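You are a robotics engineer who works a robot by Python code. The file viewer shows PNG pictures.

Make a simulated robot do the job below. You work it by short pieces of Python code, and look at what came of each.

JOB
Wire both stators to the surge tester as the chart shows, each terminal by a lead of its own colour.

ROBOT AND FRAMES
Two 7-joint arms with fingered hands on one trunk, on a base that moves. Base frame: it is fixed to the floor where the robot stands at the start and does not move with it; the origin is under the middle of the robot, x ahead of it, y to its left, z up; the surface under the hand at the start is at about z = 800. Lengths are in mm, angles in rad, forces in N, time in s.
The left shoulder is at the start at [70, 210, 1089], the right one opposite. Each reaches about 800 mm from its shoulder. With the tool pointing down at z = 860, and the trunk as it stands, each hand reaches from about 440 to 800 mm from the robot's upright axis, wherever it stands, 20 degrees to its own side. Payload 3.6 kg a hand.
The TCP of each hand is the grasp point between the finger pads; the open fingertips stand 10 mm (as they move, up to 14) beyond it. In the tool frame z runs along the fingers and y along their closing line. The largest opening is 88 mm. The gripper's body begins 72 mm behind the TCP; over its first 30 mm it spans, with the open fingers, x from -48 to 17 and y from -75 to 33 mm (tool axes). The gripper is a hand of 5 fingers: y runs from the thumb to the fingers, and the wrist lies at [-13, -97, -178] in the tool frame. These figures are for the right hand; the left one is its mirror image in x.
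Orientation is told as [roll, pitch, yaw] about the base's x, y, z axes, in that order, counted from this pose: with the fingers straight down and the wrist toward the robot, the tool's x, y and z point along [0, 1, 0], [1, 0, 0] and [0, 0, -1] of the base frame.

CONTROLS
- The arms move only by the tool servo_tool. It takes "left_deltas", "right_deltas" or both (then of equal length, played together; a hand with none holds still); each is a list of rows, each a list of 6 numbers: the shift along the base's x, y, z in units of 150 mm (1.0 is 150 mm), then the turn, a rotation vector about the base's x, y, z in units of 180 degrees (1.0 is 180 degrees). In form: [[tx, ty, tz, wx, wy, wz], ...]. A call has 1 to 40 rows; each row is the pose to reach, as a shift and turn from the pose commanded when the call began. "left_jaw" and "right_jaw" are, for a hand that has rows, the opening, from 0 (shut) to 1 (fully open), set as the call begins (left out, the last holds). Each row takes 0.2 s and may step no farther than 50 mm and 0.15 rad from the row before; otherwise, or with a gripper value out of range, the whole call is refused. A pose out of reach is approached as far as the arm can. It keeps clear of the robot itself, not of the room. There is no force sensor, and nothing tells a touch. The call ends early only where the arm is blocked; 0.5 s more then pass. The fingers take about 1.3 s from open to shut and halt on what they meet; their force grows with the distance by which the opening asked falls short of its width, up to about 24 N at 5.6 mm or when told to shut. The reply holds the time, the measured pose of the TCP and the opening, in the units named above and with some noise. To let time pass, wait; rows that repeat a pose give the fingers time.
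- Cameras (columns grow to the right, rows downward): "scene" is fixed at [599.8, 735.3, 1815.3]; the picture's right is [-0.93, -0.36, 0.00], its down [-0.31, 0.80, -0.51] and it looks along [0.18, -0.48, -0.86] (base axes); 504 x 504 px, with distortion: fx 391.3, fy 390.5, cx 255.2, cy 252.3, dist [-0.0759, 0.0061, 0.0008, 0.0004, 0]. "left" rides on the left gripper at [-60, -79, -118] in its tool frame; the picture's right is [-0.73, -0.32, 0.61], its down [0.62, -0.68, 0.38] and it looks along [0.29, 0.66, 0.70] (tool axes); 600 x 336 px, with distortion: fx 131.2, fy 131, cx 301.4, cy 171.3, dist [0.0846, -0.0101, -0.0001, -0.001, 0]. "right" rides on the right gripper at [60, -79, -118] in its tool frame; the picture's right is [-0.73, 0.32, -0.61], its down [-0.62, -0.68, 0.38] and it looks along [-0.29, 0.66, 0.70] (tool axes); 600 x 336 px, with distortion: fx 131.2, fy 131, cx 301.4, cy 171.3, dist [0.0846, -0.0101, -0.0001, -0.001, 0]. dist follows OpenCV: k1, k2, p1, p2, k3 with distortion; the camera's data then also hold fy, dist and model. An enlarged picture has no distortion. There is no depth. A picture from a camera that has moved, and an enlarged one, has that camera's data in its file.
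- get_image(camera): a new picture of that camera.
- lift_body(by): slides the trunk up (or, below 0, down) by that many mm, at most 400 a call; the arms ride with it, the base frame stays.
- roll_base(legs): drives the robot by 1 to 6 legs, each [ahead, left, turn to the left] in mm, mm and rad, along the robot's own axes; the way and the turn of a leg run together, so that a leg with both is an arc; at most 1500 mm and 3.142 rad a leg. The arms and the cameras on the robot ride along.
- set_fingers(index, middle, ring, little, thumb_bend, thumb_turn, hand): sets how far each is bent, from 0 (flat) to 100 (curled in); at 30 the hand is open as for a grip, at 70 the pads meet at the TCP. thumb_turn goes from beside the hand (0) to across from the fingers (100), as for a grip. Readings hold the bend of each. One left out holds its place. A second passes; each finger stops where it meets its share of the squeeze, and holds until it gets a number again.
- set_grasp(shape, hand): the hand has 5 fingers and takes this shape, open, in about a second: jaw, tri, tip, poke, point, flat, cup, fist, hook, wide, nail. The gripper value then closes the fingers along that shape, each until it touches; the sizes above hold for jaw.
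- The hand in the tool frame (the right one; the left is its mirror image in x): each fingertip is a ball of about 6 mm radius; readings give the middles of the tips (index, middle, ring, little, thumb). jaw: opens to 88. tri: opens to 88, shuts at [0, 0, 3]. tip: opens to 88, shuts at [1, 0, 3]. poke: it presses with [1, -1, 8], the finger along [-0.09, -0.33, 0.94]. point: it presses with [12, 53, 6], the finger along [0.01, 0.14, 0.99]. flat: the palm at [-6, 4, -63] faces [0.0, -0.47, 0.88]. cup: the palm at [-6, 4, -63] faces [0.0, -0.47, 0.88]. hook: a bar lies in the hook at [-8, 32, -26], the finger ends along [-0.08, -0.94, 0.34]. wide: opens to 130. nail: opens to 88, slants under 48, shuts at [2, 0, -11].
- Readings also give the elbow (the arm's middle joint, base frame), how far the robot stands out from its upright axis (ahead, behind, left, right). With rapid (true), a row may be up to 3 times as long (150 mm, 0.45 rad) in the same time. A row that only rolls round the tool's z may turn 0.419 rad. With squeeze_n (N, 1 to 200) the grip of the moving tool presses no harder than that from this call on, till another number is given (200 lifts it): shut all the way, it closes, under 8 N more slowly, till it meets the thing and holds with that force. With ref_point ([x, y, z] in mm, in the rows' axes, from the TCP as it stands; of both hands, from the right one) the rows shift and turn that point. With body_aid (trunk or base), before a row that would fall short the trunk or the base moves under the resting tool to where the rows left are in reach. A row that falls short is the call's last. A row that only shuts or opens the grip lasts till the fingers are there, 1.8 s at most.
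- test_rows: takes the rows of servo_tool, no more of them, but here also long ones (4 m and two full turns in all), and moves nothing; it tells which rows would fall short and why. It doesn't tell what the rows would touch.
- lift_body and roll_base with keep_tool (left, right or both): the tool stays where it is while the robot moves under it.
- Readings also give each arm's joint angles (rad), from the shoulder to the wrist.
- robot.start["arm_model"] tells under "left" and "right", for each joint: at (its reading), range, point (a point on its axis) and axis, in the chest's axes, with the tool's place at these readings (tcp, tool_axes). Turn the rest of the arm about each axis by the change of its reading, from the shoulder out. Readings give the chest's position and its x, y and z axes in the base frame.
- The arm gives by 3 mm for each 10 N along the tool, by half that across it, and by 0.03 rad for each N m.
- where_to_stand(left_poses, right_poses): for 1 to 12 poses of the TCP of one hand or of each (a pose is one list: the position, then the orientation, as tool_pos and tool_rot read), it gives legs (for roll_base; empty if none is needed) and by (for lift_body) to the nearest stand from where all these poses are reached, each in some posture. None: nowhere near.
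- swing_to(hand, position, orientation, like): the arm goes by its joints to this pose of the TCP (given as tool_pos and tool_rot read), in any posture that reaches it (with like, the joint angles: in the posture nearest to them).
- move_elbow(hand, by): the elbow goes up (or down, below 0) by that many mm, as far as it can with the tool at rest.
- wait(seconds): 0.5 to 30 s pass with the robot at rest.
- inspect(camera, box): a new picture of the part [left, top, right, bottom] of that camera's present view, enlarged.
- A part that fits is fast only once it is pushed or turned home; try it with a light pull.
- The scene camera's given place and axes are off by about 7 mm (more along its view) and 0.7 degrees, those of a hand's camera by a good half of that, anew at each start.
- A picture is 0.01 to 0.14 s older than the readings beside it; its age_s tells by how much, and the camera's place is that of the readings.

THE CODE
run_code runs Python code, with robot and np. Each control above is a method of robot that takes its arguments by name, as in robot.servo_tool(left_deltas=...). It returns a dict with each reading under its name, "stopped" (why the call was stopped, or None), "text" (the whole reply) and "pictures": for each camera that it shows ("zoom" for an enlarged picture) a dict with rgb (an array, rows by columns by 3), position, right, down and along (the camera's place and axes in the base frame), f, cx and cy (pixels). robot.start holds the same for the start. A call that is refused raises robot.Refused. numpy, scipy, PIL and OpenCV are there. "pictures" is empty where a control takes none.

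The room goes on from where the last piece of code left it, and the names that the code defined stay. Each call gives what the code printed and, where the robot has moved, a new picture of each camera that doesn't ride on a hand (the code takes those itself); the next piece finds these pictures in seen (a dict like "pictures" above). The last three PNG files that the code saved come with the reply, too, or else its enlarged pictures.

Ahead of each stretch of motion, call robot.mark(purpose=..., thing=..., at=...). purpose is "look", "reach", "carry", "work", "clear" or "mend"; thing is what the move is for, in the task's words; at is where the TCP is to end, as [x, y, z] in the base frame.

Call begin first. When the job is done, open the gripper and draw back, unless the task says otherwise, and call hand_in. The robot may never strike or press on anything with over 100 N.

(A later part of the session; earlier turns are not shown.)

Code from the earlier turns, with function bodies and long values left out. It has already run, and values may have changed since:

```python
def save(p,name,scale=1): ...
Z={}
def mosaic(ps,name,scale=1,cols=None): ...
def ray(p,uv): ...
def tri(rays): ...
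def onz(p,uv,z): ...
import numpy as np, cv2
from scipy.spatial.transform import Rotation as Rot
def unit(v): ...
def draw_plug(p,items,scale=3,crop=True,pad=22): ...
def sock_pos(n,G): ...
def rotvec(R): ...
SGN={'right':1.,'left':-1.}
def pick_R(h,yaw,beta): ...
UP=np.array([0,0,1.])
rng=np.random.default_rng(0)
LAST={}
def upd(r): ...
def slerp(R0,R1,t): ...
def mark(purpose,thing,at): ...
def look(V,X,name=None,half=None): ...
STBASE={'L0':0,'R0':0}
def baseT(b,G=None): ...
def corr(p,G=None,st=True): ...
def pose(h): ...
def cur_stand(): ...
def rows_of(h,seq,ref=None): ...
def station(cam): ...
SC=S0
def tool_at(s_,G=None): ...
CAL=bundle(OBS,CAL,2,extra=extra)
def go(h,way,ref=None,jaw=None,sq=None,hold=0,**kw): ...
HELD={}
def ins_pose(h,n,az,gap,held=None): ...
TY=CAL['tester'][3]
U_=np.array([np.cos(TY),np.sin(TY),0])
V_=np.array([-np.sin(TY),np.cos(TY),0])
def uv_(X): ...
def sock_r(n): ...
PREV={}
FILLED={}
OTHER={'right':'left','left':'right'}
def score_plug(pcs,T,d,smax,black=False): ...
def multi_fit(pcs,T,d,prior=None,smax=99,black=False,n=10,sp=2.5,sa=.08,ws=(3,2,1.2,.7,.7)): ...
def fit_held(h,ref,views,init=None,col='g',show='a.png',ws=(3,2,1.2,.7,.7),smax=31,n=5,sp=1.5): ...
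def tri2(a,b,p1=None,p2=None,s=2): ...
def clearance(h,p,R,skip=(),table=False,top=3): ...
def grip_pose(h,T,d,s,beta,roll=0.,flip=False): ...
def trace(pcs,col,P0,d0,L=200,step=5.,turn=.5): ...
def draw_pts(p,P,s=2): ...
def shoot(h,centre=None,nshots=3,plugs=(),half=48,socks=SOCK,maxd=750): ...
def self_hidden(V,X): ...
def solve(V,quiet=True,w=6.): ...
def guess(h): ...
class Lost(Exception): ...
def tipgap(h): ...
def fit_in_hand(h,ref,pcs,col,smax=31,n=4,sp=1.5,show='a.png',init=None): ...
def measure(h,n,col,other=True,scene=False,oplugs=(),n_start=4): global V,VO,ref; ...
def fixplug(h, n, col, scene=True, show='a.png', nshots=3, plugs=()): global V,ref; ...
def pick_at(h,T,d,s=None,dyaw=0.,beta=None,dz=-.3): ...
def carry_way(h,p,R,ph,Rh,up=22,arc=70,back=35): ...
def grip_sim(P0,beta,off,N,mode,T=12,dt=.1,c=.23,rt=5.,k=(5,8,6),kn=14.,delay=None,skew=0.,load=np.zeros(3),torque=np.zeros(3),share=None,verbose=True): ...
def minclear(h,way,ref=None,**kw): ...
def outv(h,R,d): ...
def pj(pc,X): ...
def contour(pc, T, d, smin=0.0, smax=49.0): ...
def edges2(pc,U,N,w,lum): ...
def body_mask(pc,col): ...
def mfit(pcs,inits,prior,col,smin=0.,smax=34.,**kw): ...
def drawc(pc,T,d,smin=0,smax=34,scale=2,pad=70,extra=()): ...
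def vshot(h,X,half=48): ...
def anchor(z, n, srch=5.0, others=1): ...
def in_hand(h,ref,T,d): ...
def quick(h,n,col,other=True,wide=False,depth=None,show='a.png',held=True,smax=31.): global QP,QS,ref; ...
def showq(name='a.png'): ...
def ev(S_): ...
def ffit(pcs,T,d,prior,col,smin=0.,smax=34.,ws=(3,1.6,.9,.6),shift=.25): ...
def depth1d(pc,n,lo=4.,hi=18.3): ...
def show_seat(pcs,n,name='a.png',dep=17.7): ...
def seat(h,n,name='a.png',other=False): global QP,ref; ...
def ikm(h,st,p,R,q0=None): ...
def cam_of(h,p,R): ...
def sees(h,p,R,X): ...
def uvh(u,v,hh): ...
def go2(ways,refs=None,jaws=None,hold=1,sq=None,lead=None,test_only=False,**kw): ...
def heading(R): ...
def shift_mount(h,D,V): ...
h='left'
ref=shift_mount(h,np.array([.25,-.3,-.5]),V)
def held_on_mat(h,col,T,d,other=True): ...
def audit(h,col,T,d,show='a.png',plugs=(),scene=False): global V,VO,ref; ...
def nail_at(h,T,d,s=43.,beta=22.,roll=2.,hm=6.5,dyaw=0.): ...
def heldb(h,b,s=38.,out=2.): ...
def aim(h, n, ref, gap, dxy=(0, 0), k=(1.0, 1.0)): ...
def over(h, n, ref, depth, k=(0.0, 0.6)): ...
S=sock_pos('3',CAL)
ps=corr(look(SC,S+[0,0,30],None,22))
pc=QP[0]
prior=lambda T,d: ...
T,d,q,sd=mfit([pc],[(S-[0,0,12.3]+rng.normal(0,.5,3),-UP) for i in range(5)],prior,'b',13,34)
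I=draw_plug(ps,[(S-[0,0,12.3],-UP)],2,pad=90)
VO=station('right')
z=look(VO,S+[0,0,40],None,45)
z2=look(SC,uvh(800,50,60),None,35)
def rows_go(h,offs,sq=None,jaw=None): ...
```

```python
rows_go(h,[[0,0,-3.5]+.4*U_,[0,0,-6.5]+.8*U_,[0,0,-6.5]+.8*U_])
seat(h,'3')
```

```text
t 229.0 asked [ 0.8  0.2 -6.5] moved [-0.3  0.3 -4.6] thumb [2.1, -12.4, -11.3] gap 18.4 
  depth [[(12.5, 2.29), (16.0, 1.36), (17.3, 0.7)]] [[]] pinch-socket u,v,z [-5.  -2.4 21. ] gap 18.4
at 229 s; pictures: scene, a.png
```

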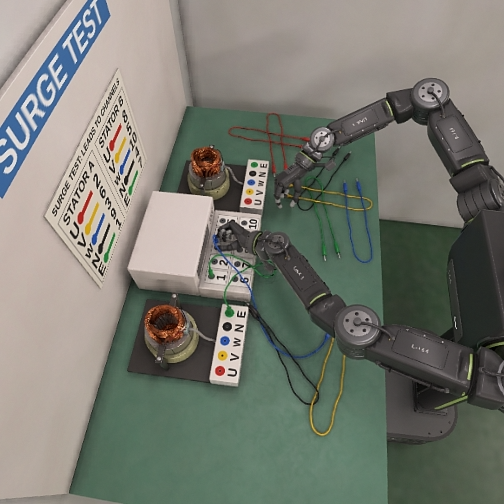

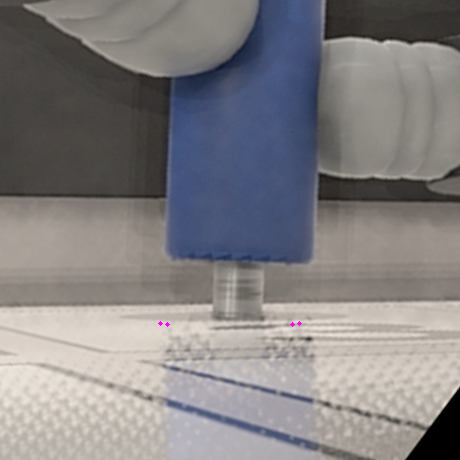

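```python
open('lib18.py','a').write('''
def press_pose(h,n,az,beta,roll,s,depth,out=0.):
    # pinch on the upright plug in socket n; roll>0 lowers the thumb side
    Tt,dt=heldb(h,beta,s,out); p,R=ins_pose(h,n,az,-depth,(Tt,dt)); C=p+R@(Tt-s*dt+[0,-1.,0]); f=heading(R); ax=f*np.sign(np.cross(f,R[:,1])[2]); R2=Rot.from_rotvec(ax*np.radians(roll)).as_matrix()@R
    return p+R@(Tt-s*dt)-R2@(Tt-s*dt+[0,-1.,0]),R2
def az_of(R): f=heading(R); return np.degrees(np.arctan2(f@V_,f@U_))
''');exec(open('lib18.py').read())
print(az_of(ref[1]),ref[1][:,1].round(2))
mark('mend','blue plug in channel 3',ref[0]+[0,0,6])
p0,R0=ref; e=rows_go(h,[[0,0,5],[0,0,10.5]],sq=10); p0=p0+e
a=press_pose(h,'3',15,24,4,42,13.2,0.2); print((a[0]+a[1]@pcen(h)-p0-R0@pcen(h)).round(1),a[1][:,1].round(2),clearance(h,a[0]-[0,0,5],a[1],top=6))
go(h,[(p0+[0,0,.3],R0),a],(p0,R0),jaw=.22,hold=1,v=8,w=.08,v0=3,v1=2,blend=0)
seat(h,'3',other=True)
```

```text
17.440950504990656 [ 0.47 -0.87 -0.16]
  t 230.0 asked [ 0.   0.  10.5] moved [1.6 1.5 1.6] thumb [-1.3, -12.6, -12.7] gap 18.3 
[2.9 1.2 6.4] [ 0.48 -0.87  0.07] [(4.3, 'itip', 'tback'), (11.1, 'ttip', 'panel'), (13.2, 'idip', 'tback'), (13.6, 'ttip', 'tback'), (14.3, 'itip', 'panel'), (15.9, 'tip_', 'panel')]
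rows 5 off [0.8 0.  2.3] [-0.001 -0.     0.001] left t 231.6 p [906.4 246.4 886.5] w 19.7 tips [-1.9, 16.4, -9.5] [-1.6, -15.7, -10.9] elbow [ 487.  429. 1012.] q [ 1.29 -0.15 -1.54  0.81  0.08 -0.54  0.1 ] chest z 1094.2 stopped None
  depth [[(17.9, 2.38), (12.65, 2.28), (16.05, 1.35)], [(13.15, 0.64), (12.55, 0.55), (17.2, 0.22)]] [[], [('3', 0.02), ('2', 0.06)]] pinch-socket u,v,z [ 1.9 -0.2 31.1] gap 32.1
at 232 s; pictures: scene, a.png
```

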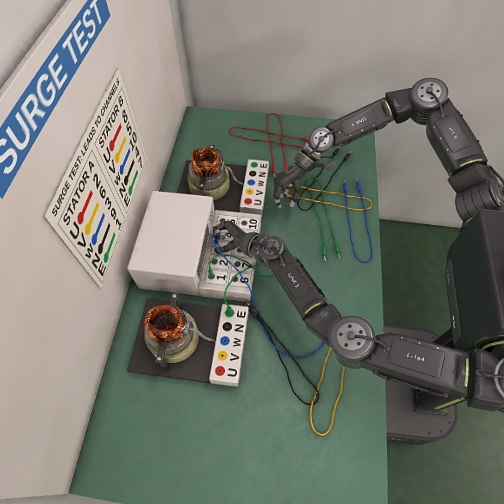

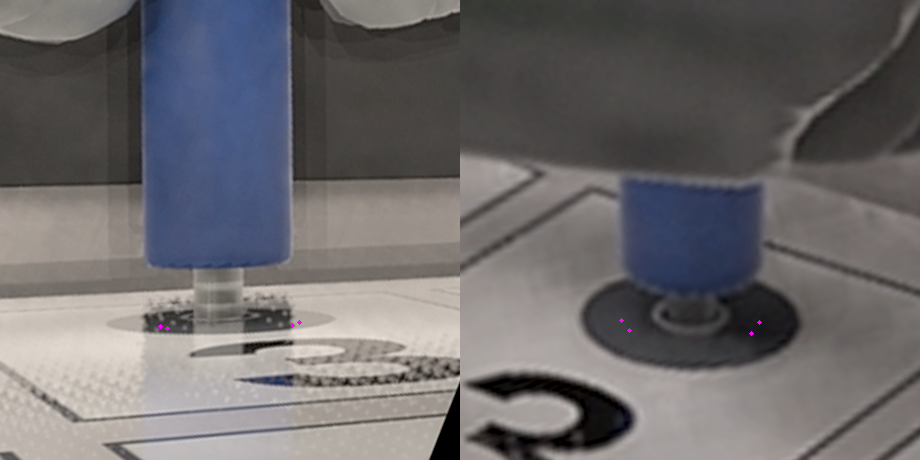

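```python
open('lib18.py','a').write('''
def anchor_plug(z,n,col,depth):
    # shift the camera so that the standing plug in n is where it is seen (across the line of sight)
    pc=corr(z); S=sock_pos(n,CAL); T0=S-[0,0,depth]; ry=unit(S-pc['position'])
    pr=lambda T,d:np.r_[(T-T0)/4,d[:2]/.015,((T-T0)@ry)/1.2]
    T,d,q,sd=mfit([pc],[(T0+o,-UP) for o in(np.zeros(3),[0,0,1.5],[0,0,-1.5],1.5*np.cross(ry,UP),-1.5*np.cross(ry,UP))],pr,col,depth+1,30)
    e=(T-20*d)-(T0+20*UP); CAL['st:'+z['station']][:3]-=baseT(STBASE[z['station']])[0].T@e; print('  camera off by',(-e).round(2),'q',np.round(q,2)); return corr(z)
''');exec(open('lib18.py').read())
z=Z[QP[0]['station']]; pc=anchor_plug(z,'3','b',13.2); ref=tool_at(z['station']); PREV[h]=CAL['st:'+z['station']].copy()
print(in_hand(h,ref,S-[0,0,13.2],-UP)[2])
ps=corr(look(SC,S+[0,0,30],None,22)); I=draw_plug(ps,[(S-[0,0,13.2],-UP)],2,crop=False)
for k,r_ in((0,5.9),(4,6.6)):
    X=ref[0]+ref[1]@np.array(LAST[h+'_fingertips'][k]); u=(pj(ps,X)+.5)*2; rr=2*r_*ps['f']/((X-ps['position'])@ps['along']); cv2.circle(I,(int(u[0]),int(u[1])),int(rr),(0,255,255),1)
save({'rgb':I[150:800,200:850]},'a.png',1.4)
```

```text
camera off by [ 0.59 -1.07 -0.64] q [0.81]
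{'beta': 24.1, 'skew': -3.7, 's': 43.7, 'out': -1.8, 'y': -2.4, 'gap': 32.1}
at 232 s; pictures: a.png
```

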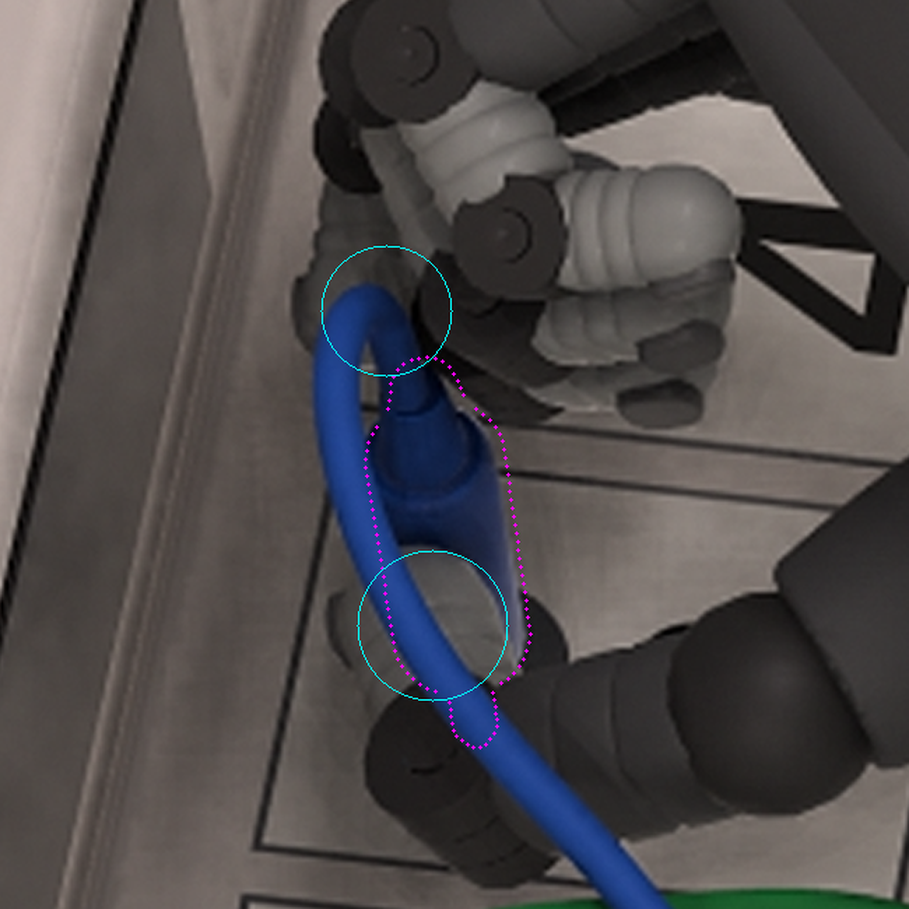

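```python
f=heading(ref[1]); e=rows_go(h,[-2.3*f-1.*ref[1][:,1]*[1,1,0]-[0,0,.7]]*2)
rows_go(h,[[0,0,0.]],sq=14,jaw=0)
mark('work','blue plug into channel 3',ref[0]-[0,0,6])
rows_go(h,[[0,0,-3],[0,0,-6.5],[0,0,-9.5],[0,0,-9.5]])
seat(h,'3',other=True)
```

```text
t 232.3 asked [-2.5 -0.2 -0.7] moved [-2.6  0.9 -1.7] thumb [-1.6, -15.7, -10.9] gap 32.1 
  t 233.9 asked [0. 0. 0.] moved [ 0.4  0.2 -0.2] thumb [-1.7, -12.4, -11.9] gap 18.9 
  t 235.3 asked [ 0.   0.  -9.5] moved [ 1.7  1.4 -6.1] thumb [-0.4, -12.1, -13.3] gap 17.6 
  depth [[(13.05, 2.53), (16.4, 1.39), (17.9, 0.71)], [(14.6, 0.92), (14.8, 0.74), (13.5, 0.42)]] [[], [('3', 0.03), ('4', 0.03)]] pinch-socket u,v,z [-0.4 -0.6 21.9] gap 17.6
at 235 s; pictures: scene, a.png
```

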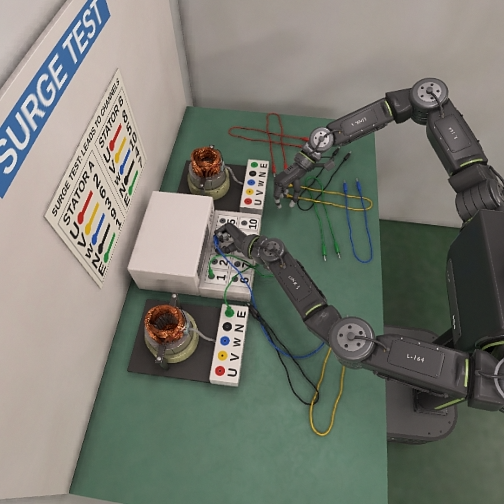

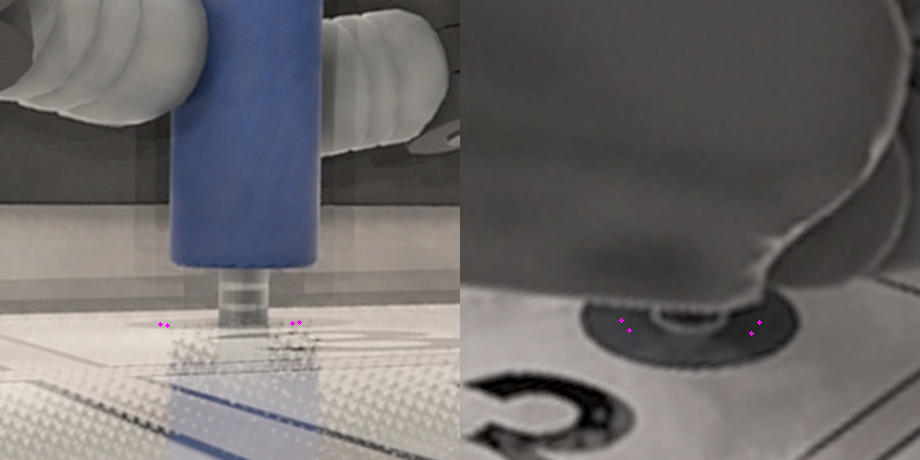

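```python
z=Z[QP[0]['station']]; pc=anchor_plug(z,'3','b',13.2); ref=tool_at(z['station']); PREV[h]=CAL['st:'+z['station']].copy(); print(in_hand(h,ref,S-[0,0,13.2],-UP)[2])
mark('mend','blue plug in channel 3',ref[0]+[0,0,20])
a=press_pose(h,'3',15,23,4,56,13.2,.2); p0,R0=ref
go(h,[(p0+[0,0,4],R0),(a[0]+[0,0,3.4],a[1])],(p0,R0),jaw=.22,hold=1,v=9,w=.08,v0=5,v1=2,blend=0)
z=vshot(h,S+[0,0,22],46); pc,g=anchor(z,'3'); print(g); pc=anchor_plug(z,'3','b',13.2) if not g else pc; ref=tool_at(z['station']); PREV[h]=CAL['st:'+z['station']].copy(); print(in_hand(h,ref,S-[0,0,13.2],-UP)[2])
save({'rgb':draw_plug(pc,[(S-[0,0,13.2],-UP)],2,crop=False)},'a.png')
```

```text
camera off by [ 0.91  1.12 -0.22] q [0.79]
{'beta': 23.9, 'skew': -3.7, 's': 34.9, 'out': -0.8, 'y': -0.4, 'gap': 17.6}
rows 5 off [-4.4 -2.7 -2.6] [-0.002  0.004  0.003] left t 236.9 p [901.1 244.9 900.7] w 20.3 tips [-2.6, 15.2, -9.6] [-1.7, -15.2, -12.0] elbow [ 482.  437. 1016.] q [ 1.3  -0.12 -1.52  0.88  0.07 -0.59  0.09] chest z 1094.2 stopped None
[('3', 0.01)]
{'beta': 23.4, 'skew': -4.0, 's': 57.3, 'out': 2.4, 'y': -1.3, 'gap': 30.4}
at 237 s; pictures: scene, a.png
```

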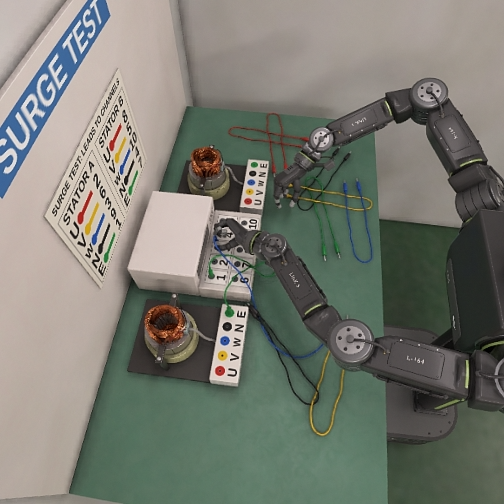

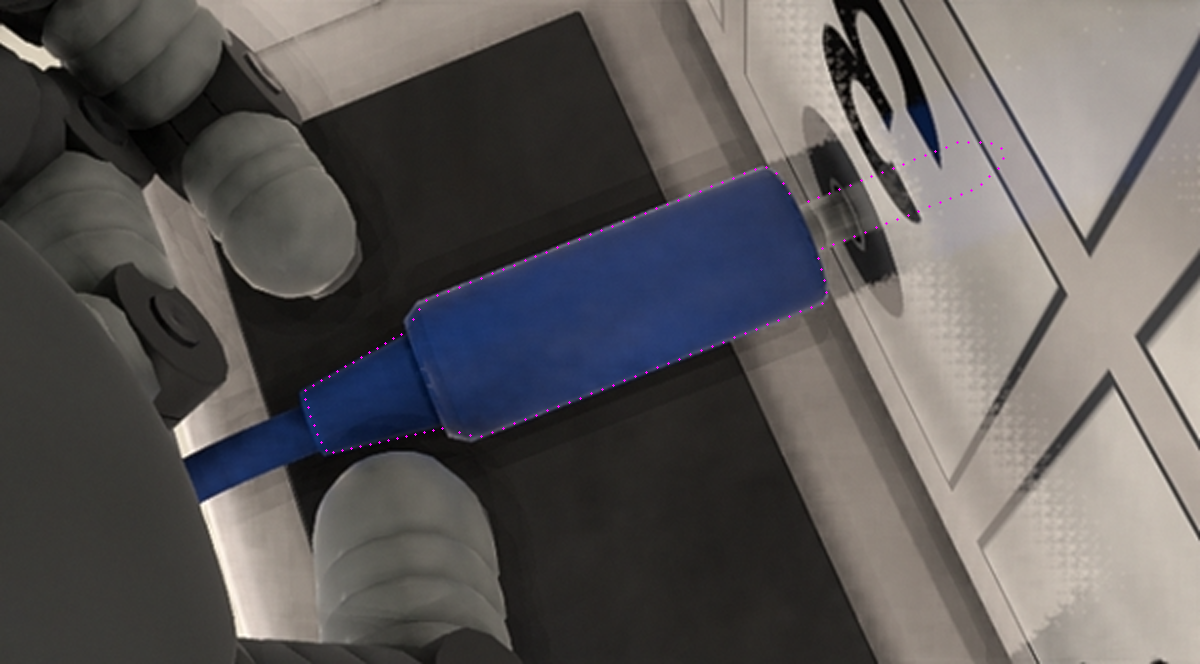

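```python
f=heading(ref[1]); e=rows_go(h,[1.8*f-[0,0,1.5]]*2)
rows_go(h,[[0,0,0.]],sq=14,jaw=0); print(LAST[h+'_fingertips'][::4])
z0=vshot(h,S+[0,0,25],50)
mark('work','blue plug into channel 3',ref[0]-[0,0,8])
rows_go(h,[[0,0,-3],[0,0,-6.5],[0,0,-10],[0,0,-12.5],[0,0,-12.5]])
seat(h,'3',other=True); z1=vshot(h,S+[0,0,25],50); mosaic([z0,z1],'b.png',1.5)
```

```text
t 237.5 asked [ 1.6  0.8 -1.5] moved [ 3.3 -0.1 -1.8] thumb [-1.7, -15.2, -12.0] gap 30.4 
  t 239.3 asked [0. 0. 0.] moved [0.3 0.4 0.4] thumb [-2.6, -10.2, -11.9] gap 12.7 
[[-4.2, 2.5, -11.1], [-2.6, -10.2, -11.9]]
  t 241.3 asked [  0.    0.  -12.5] moved [ 1.3  1.8 -6.3] thumb [0.0, -9.5, -12.1] gap 12.9 
  depth [[(17.85, 2.48), (17.0, 1.04), (15.45, 0.57)], [(17.7, 1.16), (15.75, 0.26), (15.1, 0.21)]] [[], [('3', 0.0), ('2', 0.03)]] pinch-socket u,v,z [ 0.9 -2.5 35.9] gap 12.9
at 244 s; pictures: scene, a.png, b.png
```

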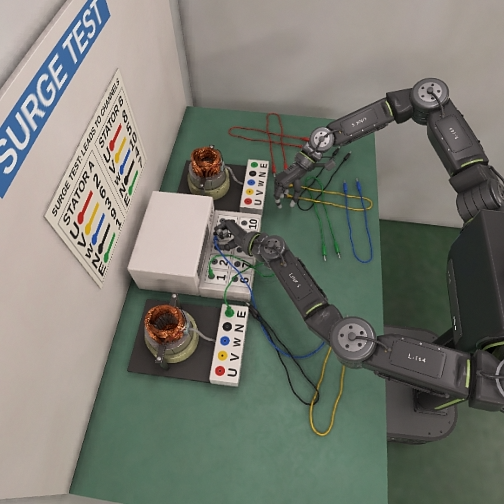

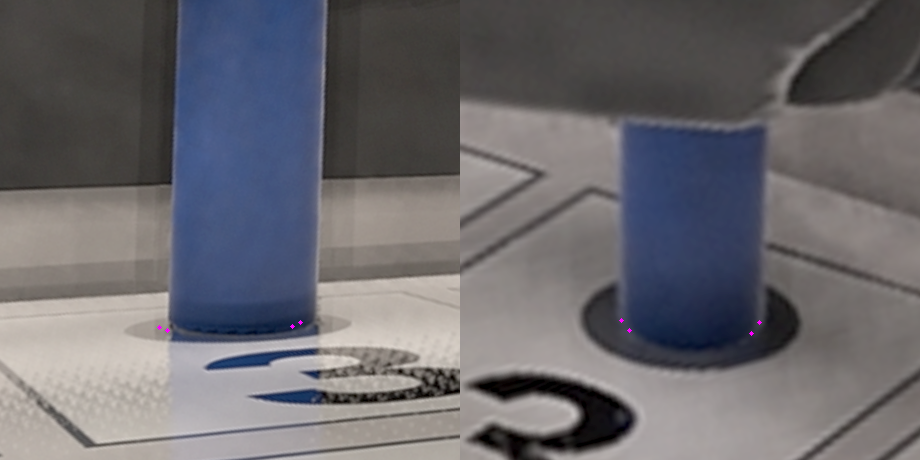

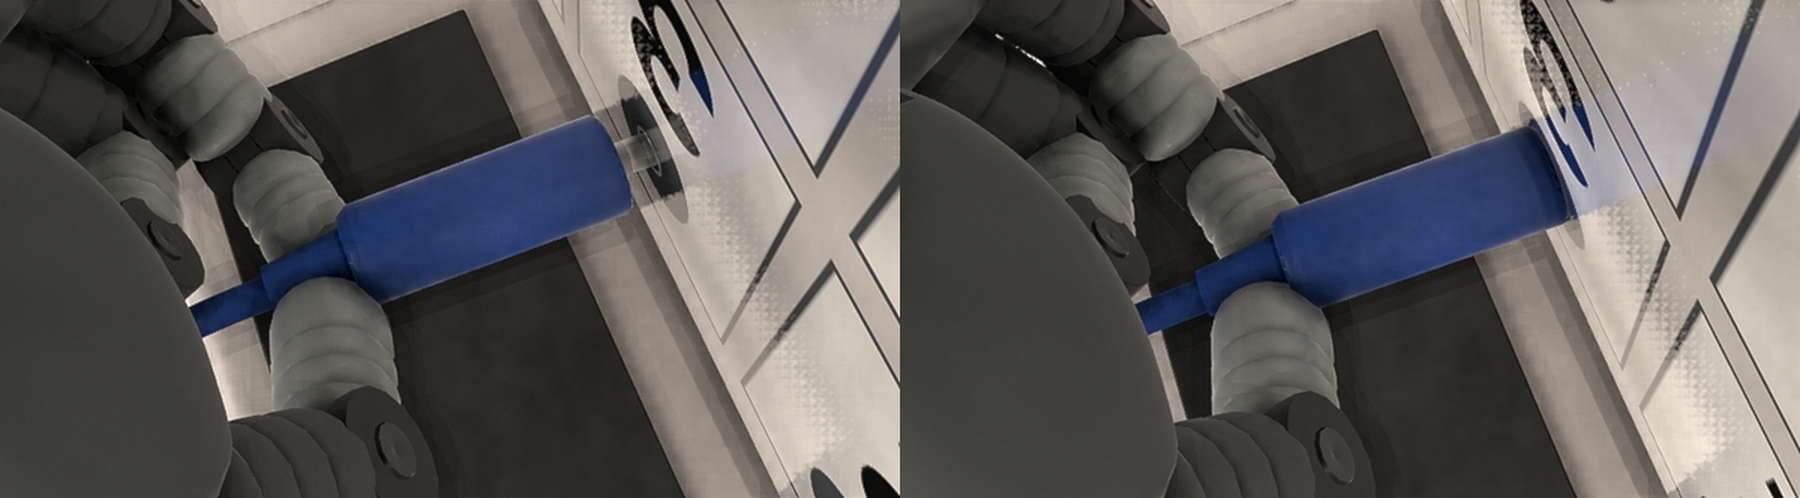

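```python
mark('work','light pull on the blue plug in channel 3',ref[0]+[0,0,3])
rows_go(h,[[0,0,4.5],[0,0,9],[0,0,10]],sq=10)
seat(h,'3',other=True); FILLED['3']='b'
z=robot.inspect(camera='scene',box=[195,210,385,450])['pictures']['zoom']; save(z,'b.png',2)
```

```text
t 245.0 asked [ 0  0 10] moved [ 0.3 -0.9  2.1] thumb [-0.9, -9.8, -11.6] gap 12.2 
  depth [[(17.8, 2.57), (17.0, 0.9), (15.55, 0.52)], [(17.55, 1.29), (15.75, 0.23), (15.3, 0.22)]] [[('3', 0.0)], [('3', 0.02), ('2', 0.04)]] pinch-socket u,v,z [ 1.8 -2.2 39. ] gap 12.2
at 247 s; pictures: scene, a.png, b.png
```

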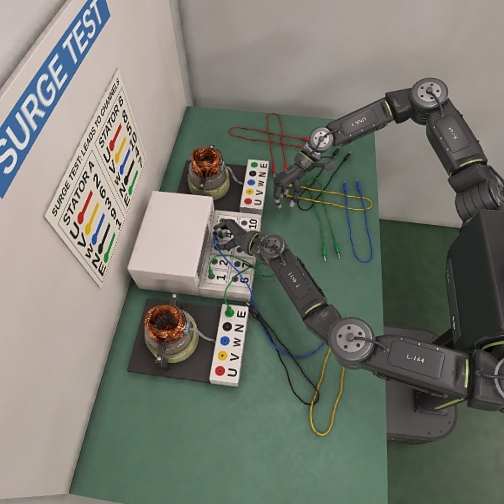

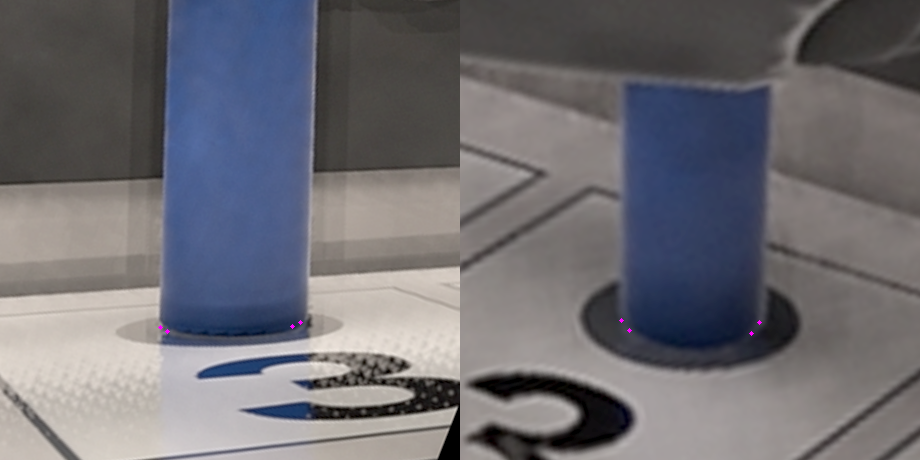

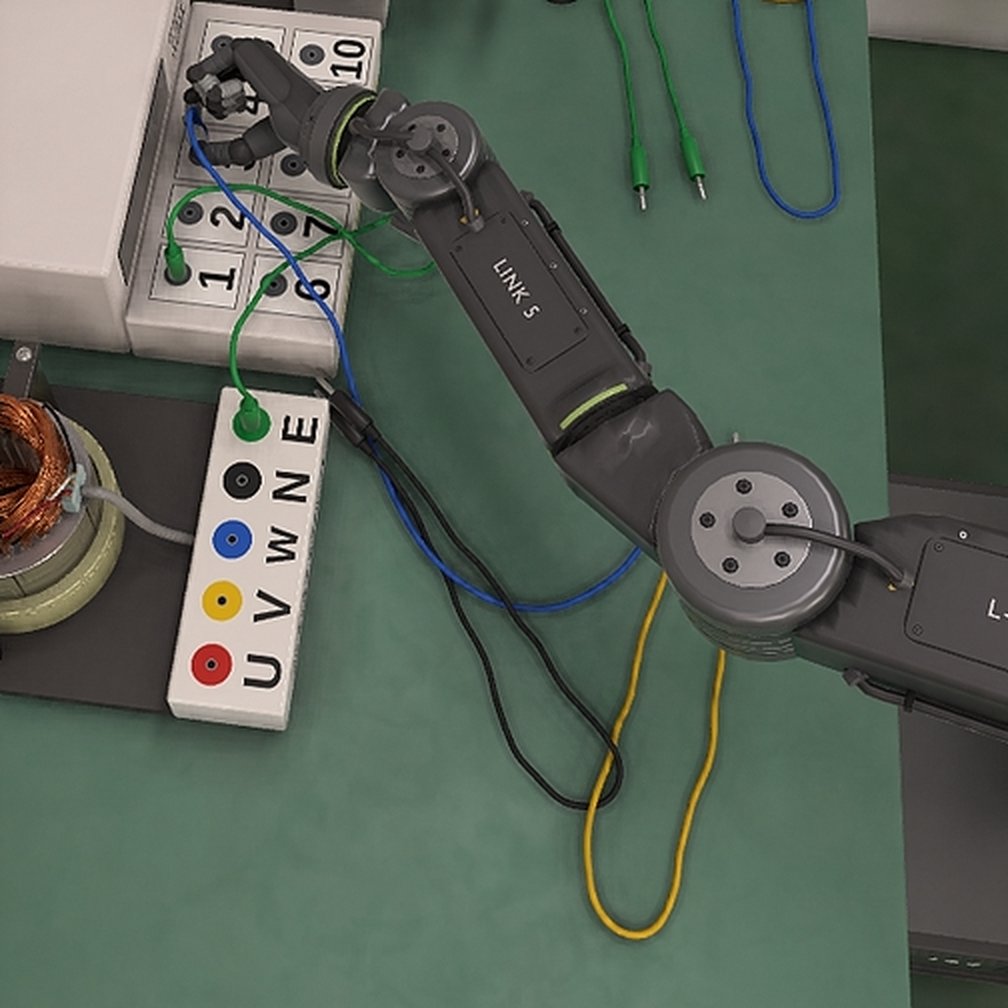

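```python
open('lib18.py','a').write('''
def leave(h,ref,back=42,up=12):
    p,R=ref; f=heading(R); return [(p-[0,0,1.5]-1*f,R),(p-back*f+[0,0,up],R)]
''');exec(open('lib18.py').read())
p0,R0=ref; Rk=pick_R(h,TY+np.radians(-65),np.radians(20)); pk=uvh(715,255,75)
w=leave(h,ref)+[(uvh(790,90,150),slerp(R0,Rk,.45)),(pk,Rk)]
print(minclear(h,w,ref,skip=('3',)))
mark('clear','blue plug in channel 3',pk)
rows_go(h,[[0,0,-1.5]],jaw=.25)
go2({h:w},{h:(p0-[0,0,1.5],R0)},v=42,w=.13,v0=6,v1=6); HELD.pop(h,None)
V=shoot(h,uvh(790,215,10),3,half=60); ref=solve(V,False); VO=shoot('right',uvh(770,230,10),2,half=50); solve(VO)
za=look(V,uvh(740,290,5),'za',70); zs=look(SC,uvh(740,260,5),'zs',55)
mosaic([Z[V['main']],Z[VO['main']],za,zs],'a.png',1.5,2)
```

```text
((13.4, 'itip', 'tback', 0), 39)
  t 247.5 asked [ 0.   0.  -1.5] moved [-0.8 -1.3 -2.7] thumb [-1.4, -16.8, -11.1] gap 31.9 
22 rows left t 253.0 off [ 0.9 -1.3 -2.1] q [ 1.87  0.64 -2.1   2.19  0.79 -1.22  2.36] gap 35.3 
  locate: true-reading [-0.4  2.  -2. ] [-0.0011  0.0019 -0.0002] sd [0.16 0.21 0.22] res 0.2 0.4   L160 saw 1 2 3 4 6 7 8 9 AE AN AV AW
at 253 s; pictures: scene, a.png
```

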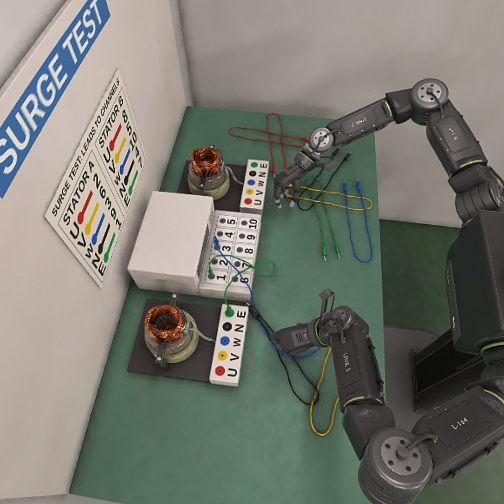

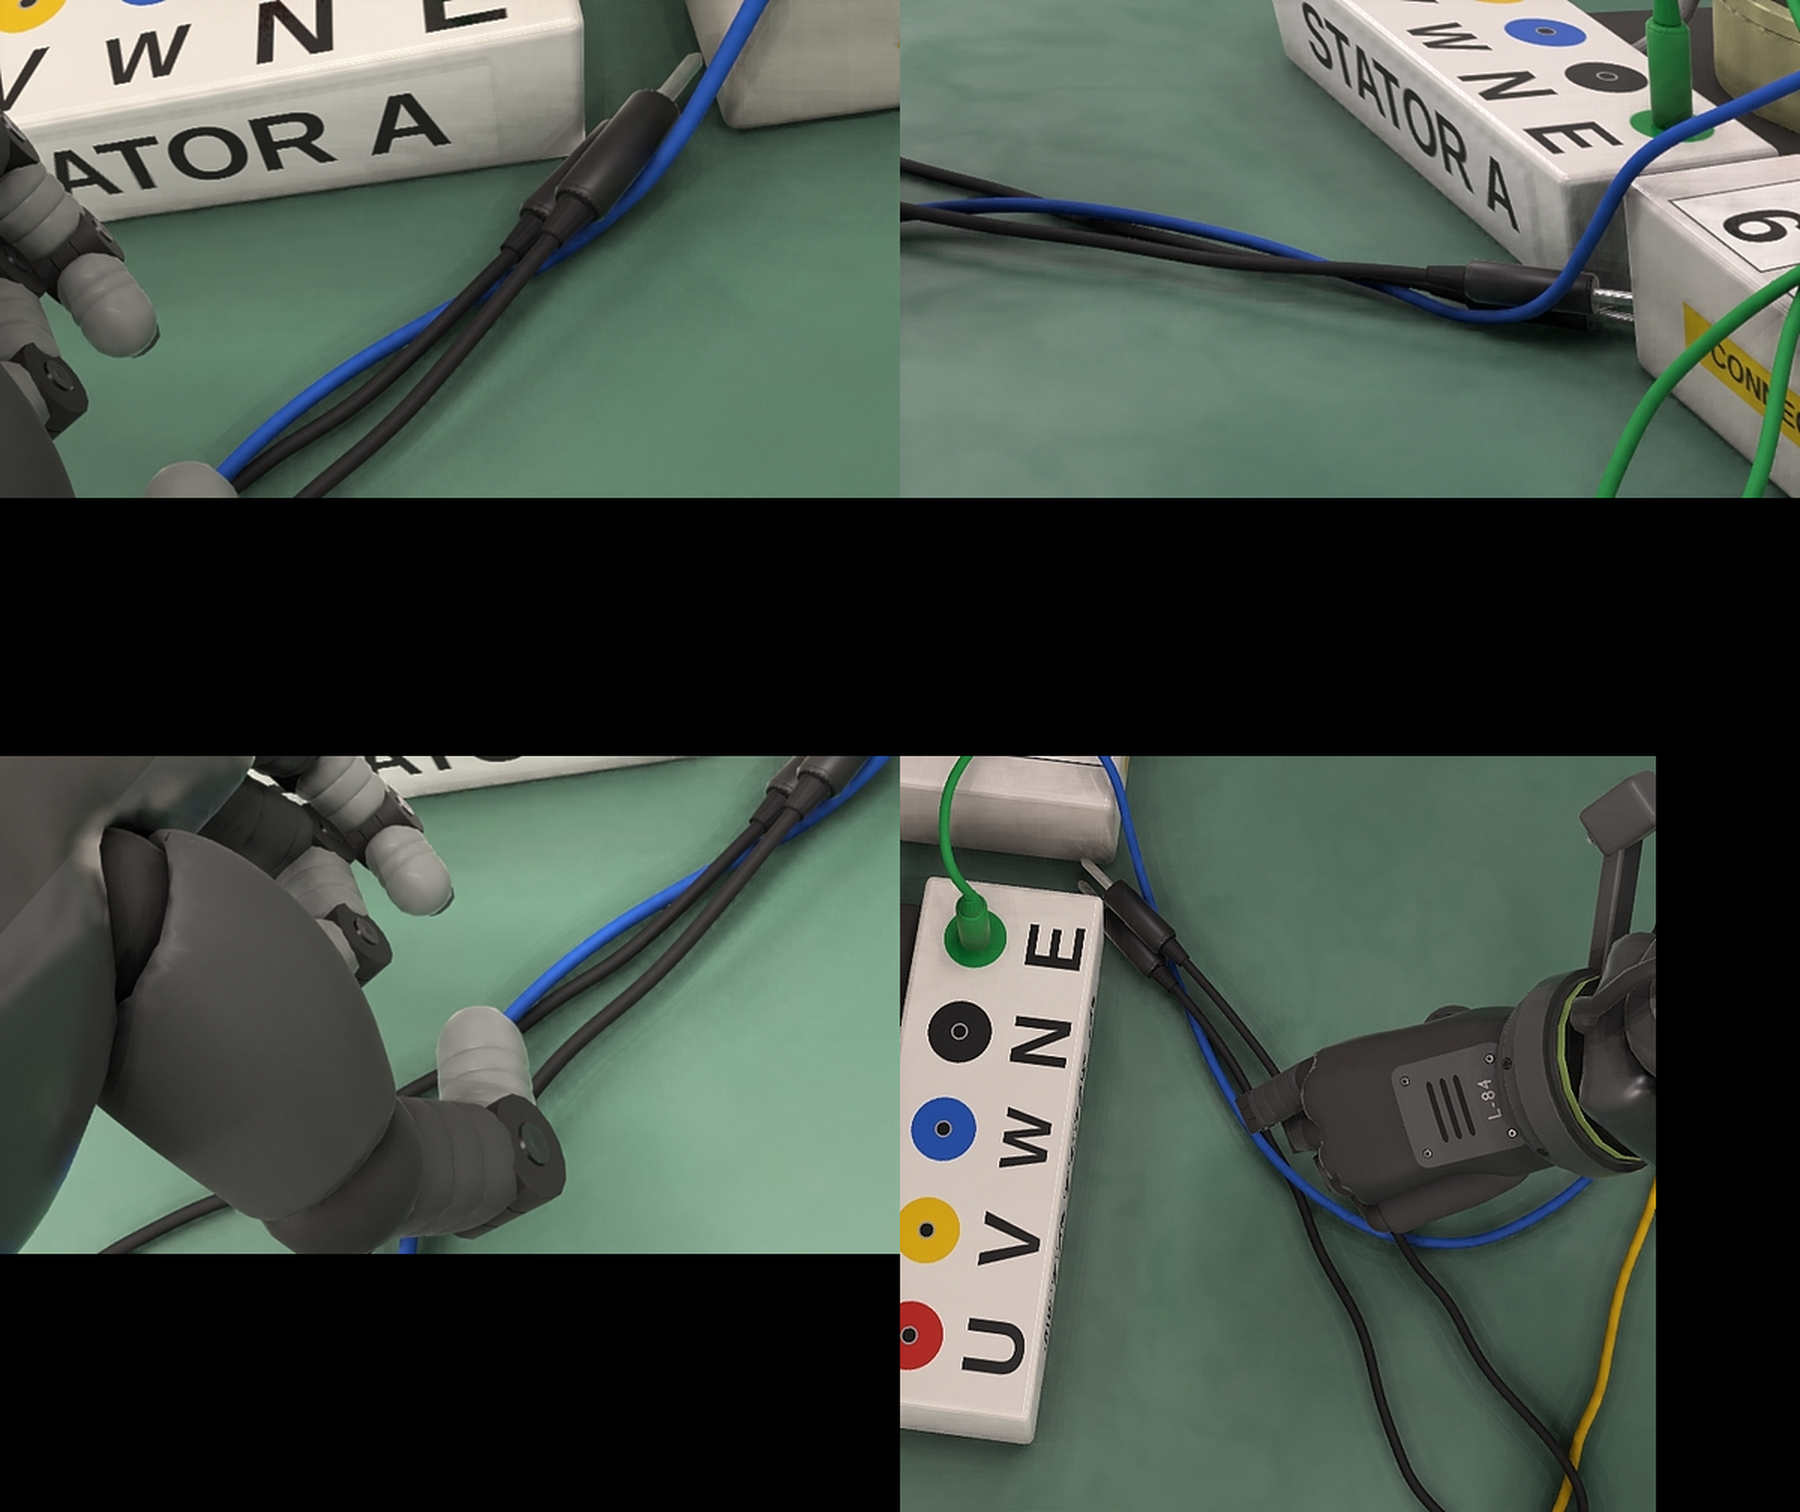

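```python
pcs=[corr(Z[V['main']]),corr(Z[VO['main']]),corr(Z['zs'])]
def tri_px(obs): return tri([ray(pc,np.array(u,float)) for pc,u in obs])
# rear end of relief and pin tip of the upper plug, by eye
Xr,e1=tri_px([(pcs[0],(551/1.5,238/1.5)),(pcs[1],((1430-900)/1.5,277/1.5)),(pcs[2],((1187-900)/1.5,(960-756)/1.5))]); Xt,e2=tri_px([(pcs[0],(697/1.5,55/1.5)),(pcs[2],((1083-900)/1.5,(860-756)/1.5))])
print(uv_(Xr),e1,uv_(Xt),e2,np.linalg.norm(Xr-Xt))
Xr2,e=tri_px([(pcs[0],(508/1.5,252/1.5)),(pcs[2],((1175-900)/1.5,(990-756)/1.5))]); print('lower relief end',uv_(Xr2),e)
for nm,X,dd in(('upper',Xr,unit(Xr-Xt)),('lower',Xr2,unit(unit(Xr-Xt)*[1,1,0]))):
    P,c=trace(pcs+[corr(Z['za'])],'k',X,dd,110); print(nm,[uv_(x).round(0).astype(int).tolist() for x in P[::2]],c.round(0)[::2]); globals()['P_'+nm]=P
Xb,e=tri_px([(pcs[0],(340/1.5,380/1.5)),(pcs[1],((1230-900)/1.5,238/1.5))]); print('blue',uv_(Xb),e)
ims=[]
for pc in pcs[:2]:
    I=pc['rgb'].copy()
    for P,c in((P_upper,(255,0,255)),(P_lower,(255,255,0))):
        for u in pj(pc,P): cv2.circle(I,(int(u[0]),int(u[1])),1,c,-1)
    ims.append(I)
mosaic(ims,'a.png')
```

```text
[782.6 197.6  16. ] [0.5, 0.5, 0.8] [829.1 160.1  16.9] [0.3, 0.3] 59.75259069144465
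lower relief end [785.6 207.4   8.4] [0.6, 0.6]
upper [[783, 198, 16], [775, 204, 15], [768, 211, 13], [761, 218, 11], [754, 225, 9], [747, 232, 10], [740, 239, 10], [734, 246, 9], [728, 254, 8], [720, 261, 9], [712, 266, 10], [702, 268, 10]] [1. 2. 2. 3. 1. 4. 2. 2. 6. 4. 4. 5.]
lower [[786, 207, 8], [778, 214, 9], [770, 220, 9], [764, 227, 7], [758, 235, 6], [752, 244, 4], [748, 252, 2], [742, 260, 3], [736, 268, 4], [728, 273, 3], [719, 277, 3], [710, 273, 6]] [ 1.  1.  0.  1.  1.  1.  1.  1.  3. 22. 15.  7.]
blue [753.1 245.1  11.3] [1.8, 1.8]
at 253 s; pictures: a.png
```

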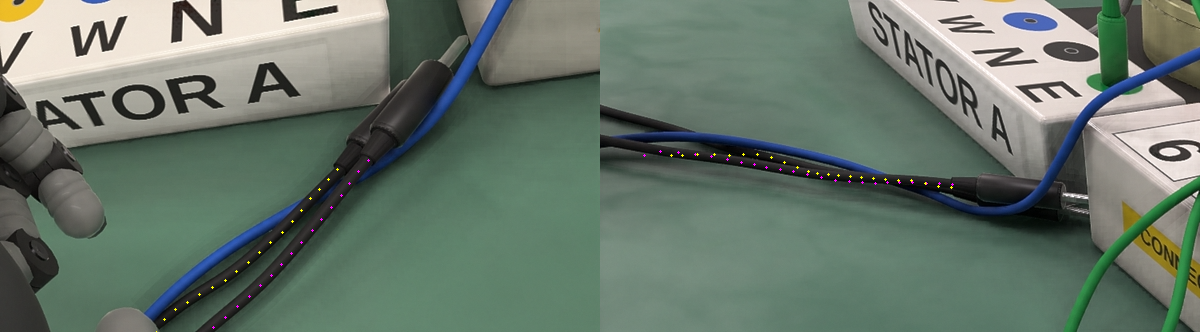

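```python
Xc=P_upper[2]*.6+P_upper[3]*.4; yaw=TY+np.radians(-60); dd=np.array([np.cos(yaw),np.sin(yaw),0])
_,Rc=nail_at(h,Xc,dd,s=0,beta=20,roll=12); pc_=Xc+[0,0,.7]-Rc@[-2,-1.5,-11]
print(uv_(Xc),ikm(h,cur_stand(),pc_,Rc),[c for c in clearance(h,pc_,Rc,table=True,top=7) if c[1] not in('itip','ttip','idip','tip_')][:3])
w=[(pc_+[0,0,22],Rc),(pc_,Rc)]
mark('mend','black lead, upper plug, caught beside the block',pc_)
if go2({h:w},{h:ref},jaws={h:.17},v=22,w=.1,v0=6,v1=2):
    V=shoot(h,Xc,2,half=50); ref=solve(V); z2=vshot('right',Xc,40); print('cable in tool',((Xc-ref[0])@ref[1]).round(1),LAST[h+'_fingertips'][::4]); mosaic([Z[V['main']],z2],'a.png')
```

```text
[773.7 205.5  14.4] (array([ 1.59574317,  0.32184708, -2.10781482,  1.81186442,  0.52181251, -1.34993153,  2.49311611]), np.float64(8.528419039451443e-07), np.float64(0.06378846528661275)) [(14.1, 'ipip', 'blkA')]
8 rows left t 254.8 off [-0.9 -0.7 -0.2] q [ 1.66  0.3  -2.15  1.83  0.56 -1.34  2.53] gap 27.6 
cable in tool [ -0.8  -1.6 -10.8] [[-2.2, 13.6, -9.3], [-1.6, -14.0, -11.4]]
at 255 s; pictures: scene, a.png
```

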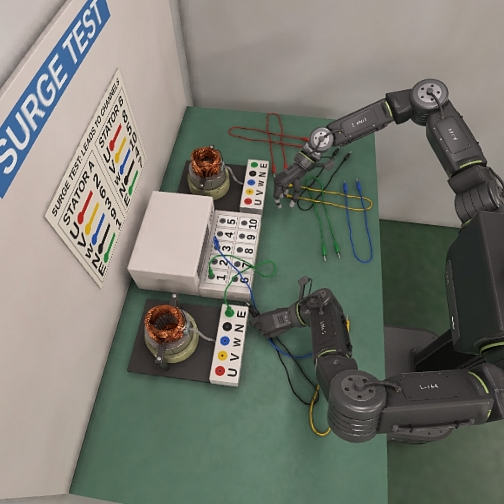

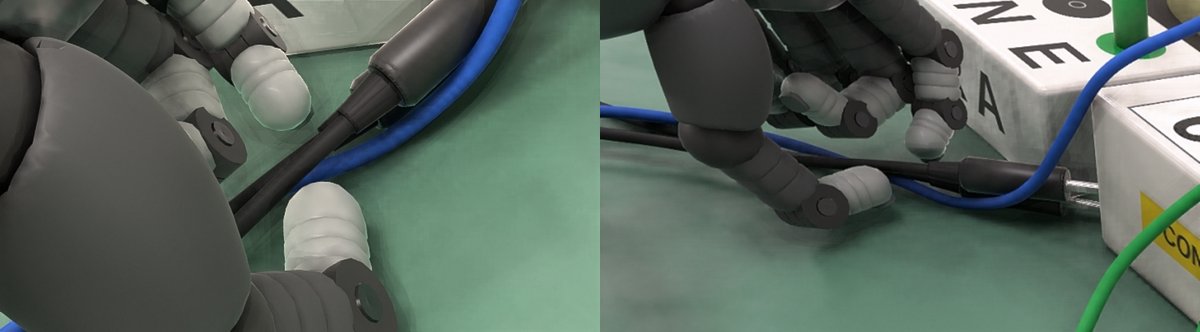

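```python
rows_go(h,[[0,0,.8]],sq=8,jaw=0)
bk=unit((Xr-Xt)*[1,1,0]); e=rows_go(h,[[0,0,6],[0,0,14]+3*bk,[0,0,22]+10*bk])
z1=vshot(h,Xc+e,55); z2=vshot('right',Xc+e,40); mosaic([z1,z2],'a.png')
```

```text
t 256.8 asked [0.  0.  0.8] moved [ 0.1 -0.8  1. ] thumb [-2.3, -8.5, -10.9] gap 13.9 
  t 258.2 asked [-9.1  4.2 22. ] moved [-11.3   5.8  23. ] thumb [-0.7, -8.3, -11.1] gap 13.3
at 258 s; pictures: scene, a.png
```

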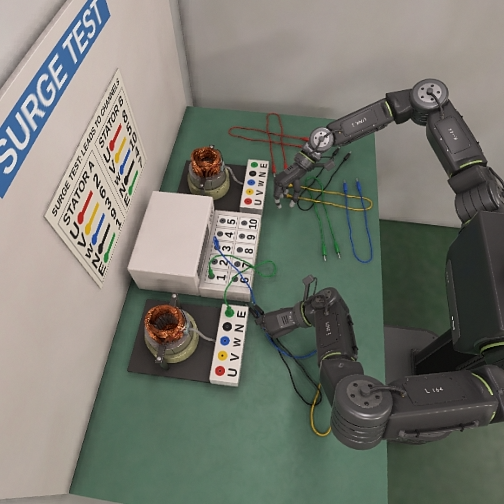

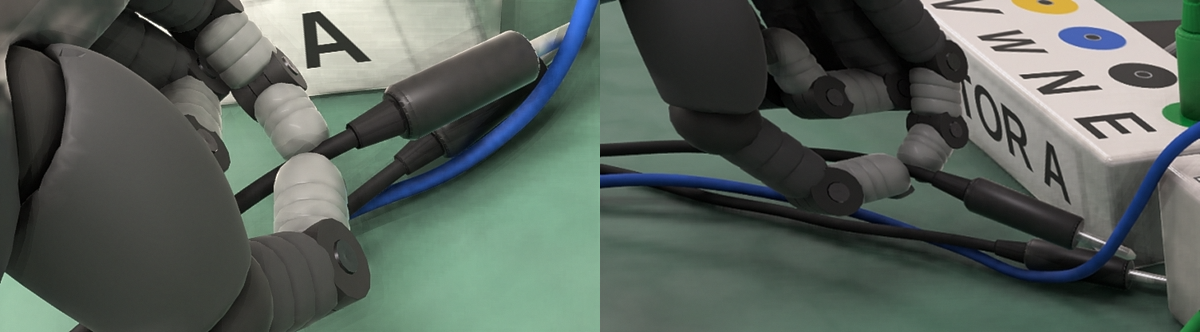

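```python
p0,R0=guess(h); yaw=TY+np.radians(-80); dd=np.array([np.cos(yaw),np.sin(yaw),0]); R1=nail_at(h,Xc,dd,s=0,beta=20,roll=2)[1]; off=lambda X,R:(X-R@[-2,-1.5,-11],R)
w=[off(uvh(750,225,80),slerp(R0,R1,.4)),off(uvh(712,205,74),R1),off(uvh(706,228,32),R1),off(uvh(700,258,13),R1)]
go2({h:w},v=20,w=.1,v0=6,v1=4)
z1=vshot(h,uvh(708,215,8),62); z2=vshot('right',uvh(708,225,8),40); mosaic([z1,z2],'a.png'); print(tipgap(h))
```

```text
11 rows left t 261.1 off [ 1.6  0.4 -2.9] q [ 1.68  0.7  -2.17  2.15  0.46 -1.02  2.24] gap 13.5 
13.5
at 261 s; pictures: scene, a.png
```

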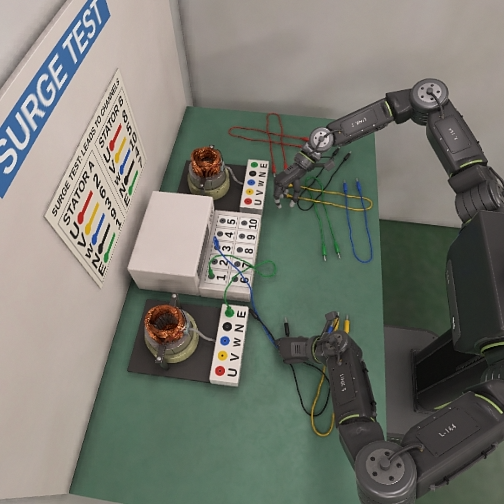

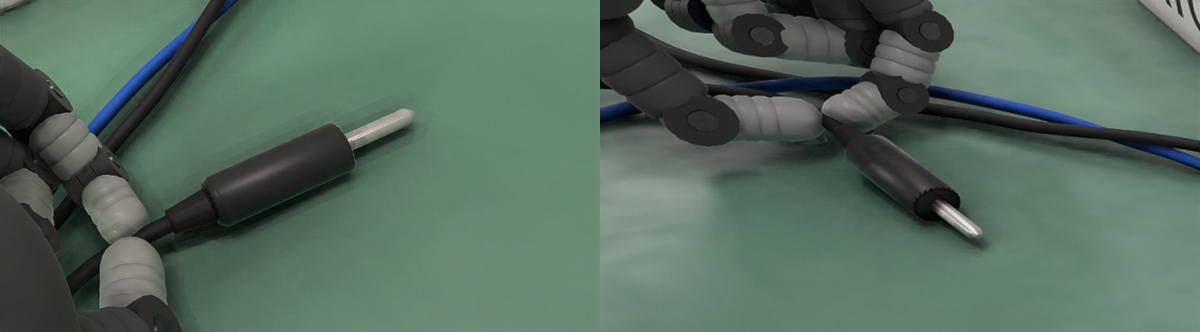

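```python
s=open('lib17.py').read().replace("np.array([SGN[h]*1.5,0,-11.])","np.array([SGN[h]*2.8,0,-11.3])"); open('lib17.py','w').write(s); exec(s)
open('lib19.py','w').write('''
def lying(h,col,T0,d0,other=True,scene=False,show='a.png',nshots=2,sp=2.,sa=.05,flat=True):
    # locate hand h and fit a plug lying near T0,d0
    global V,VO,ref
    X=T0-28*d0; V=shoot(h,X,nshots,half=55); ref=solve(V); pcs=[corr(Z[V['main']])]; z=CAL['zt'][0]+6.05
    if other: VO=shoot(OTHER[h],X,1,half=48); solve(VO); pcs.append(corr(Z[VO['main']]))
    if scene: pcs.append(corr(look(SC,X,None,32)))
    pr=lambda T,d:np.r_[(T-T0)[:2]/12,(T[2]-34*d[2]-z)/(.6 if flat else 4),(d-d0)[:2]/.3,d[2]/(.025 if flat else .15)]
    I=[(T0-30*d0+30*dd+rng.normal(0,sp,3)*[1,1,0]*(i>0),dd) for i in range(14) for dd in[unit(d0+rng.normal(0,sa,3)*[1,1,0]*(i>0))]]
    T,d,q,sd=mfit(pcs,I,pr,col,0,48,shift=.6)
    print('  plug',uv_(T),'yaw',round(np.degrees(np.arctan2(d[1],d[0])-TY),1),'slope',round(np.degrees(d[2]),1),'moved',(T-T0).round(1),'q',np.round(q,2),'fix',V['saw'],V.get('sd',np.zeros(3)).round(1))
    if show: mosaic([drawc(pc,T,d,0,48,scale=1,pad=70) for pc in pcs],show)
    return T,d
def neck_at(h,T,d,s=55.,beta=22.,roll=2.,hm=6.8,dyaw=0.):
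    _,R=nail_at(h,T,d,s,beta,roll,hm,dyaw); pg=T-s*d; pg[2]+=hm-6.05; return pg-R@[SGN[h]*2.8,-1.2,-10.8],R
def from_px(pc,tip,rear):
    z=CAL['zt'][0]+6.05; A,B=onz(pc,np.array(tip,float),z),onz(pc,np.array(rear,float),z); return A,unit(A-B)
''');exec(open('lib19.py').read())
T0,d0=from_px(corr(z1),(414,113),(165,218))
rows_go(h,[[0,0,.5]],jaw=.22)
T,d=lying(h,'k',T0,d0,sp=2.5); pp,Rp=neck_at(h,T,d); print((pp-ref[0]).round(1),np.degrees(rotvec(Rp@ref[1].T)).round(1))
```

```text
t 262.5 asked [0.  0.  0.5] moved [ 0.2 -1.   1.7] thumb [-2.3, -17.4, -12.1] gap 33.2 
  plug [717.7 187.2   6.1] yaw -84.6 slope -0.1 moved [2.2 0.7 0.1] q [0.04 0.07] fix ['1', '2', '6', 'AE', 'AN', 'AU', 'AV', 'AW'] [0.2 0.3 0.4]
[ 15.  -11.9  -5. ] [-1.8 -1.1 -4.8]
at 263 s; pictures: scene, a.png
```

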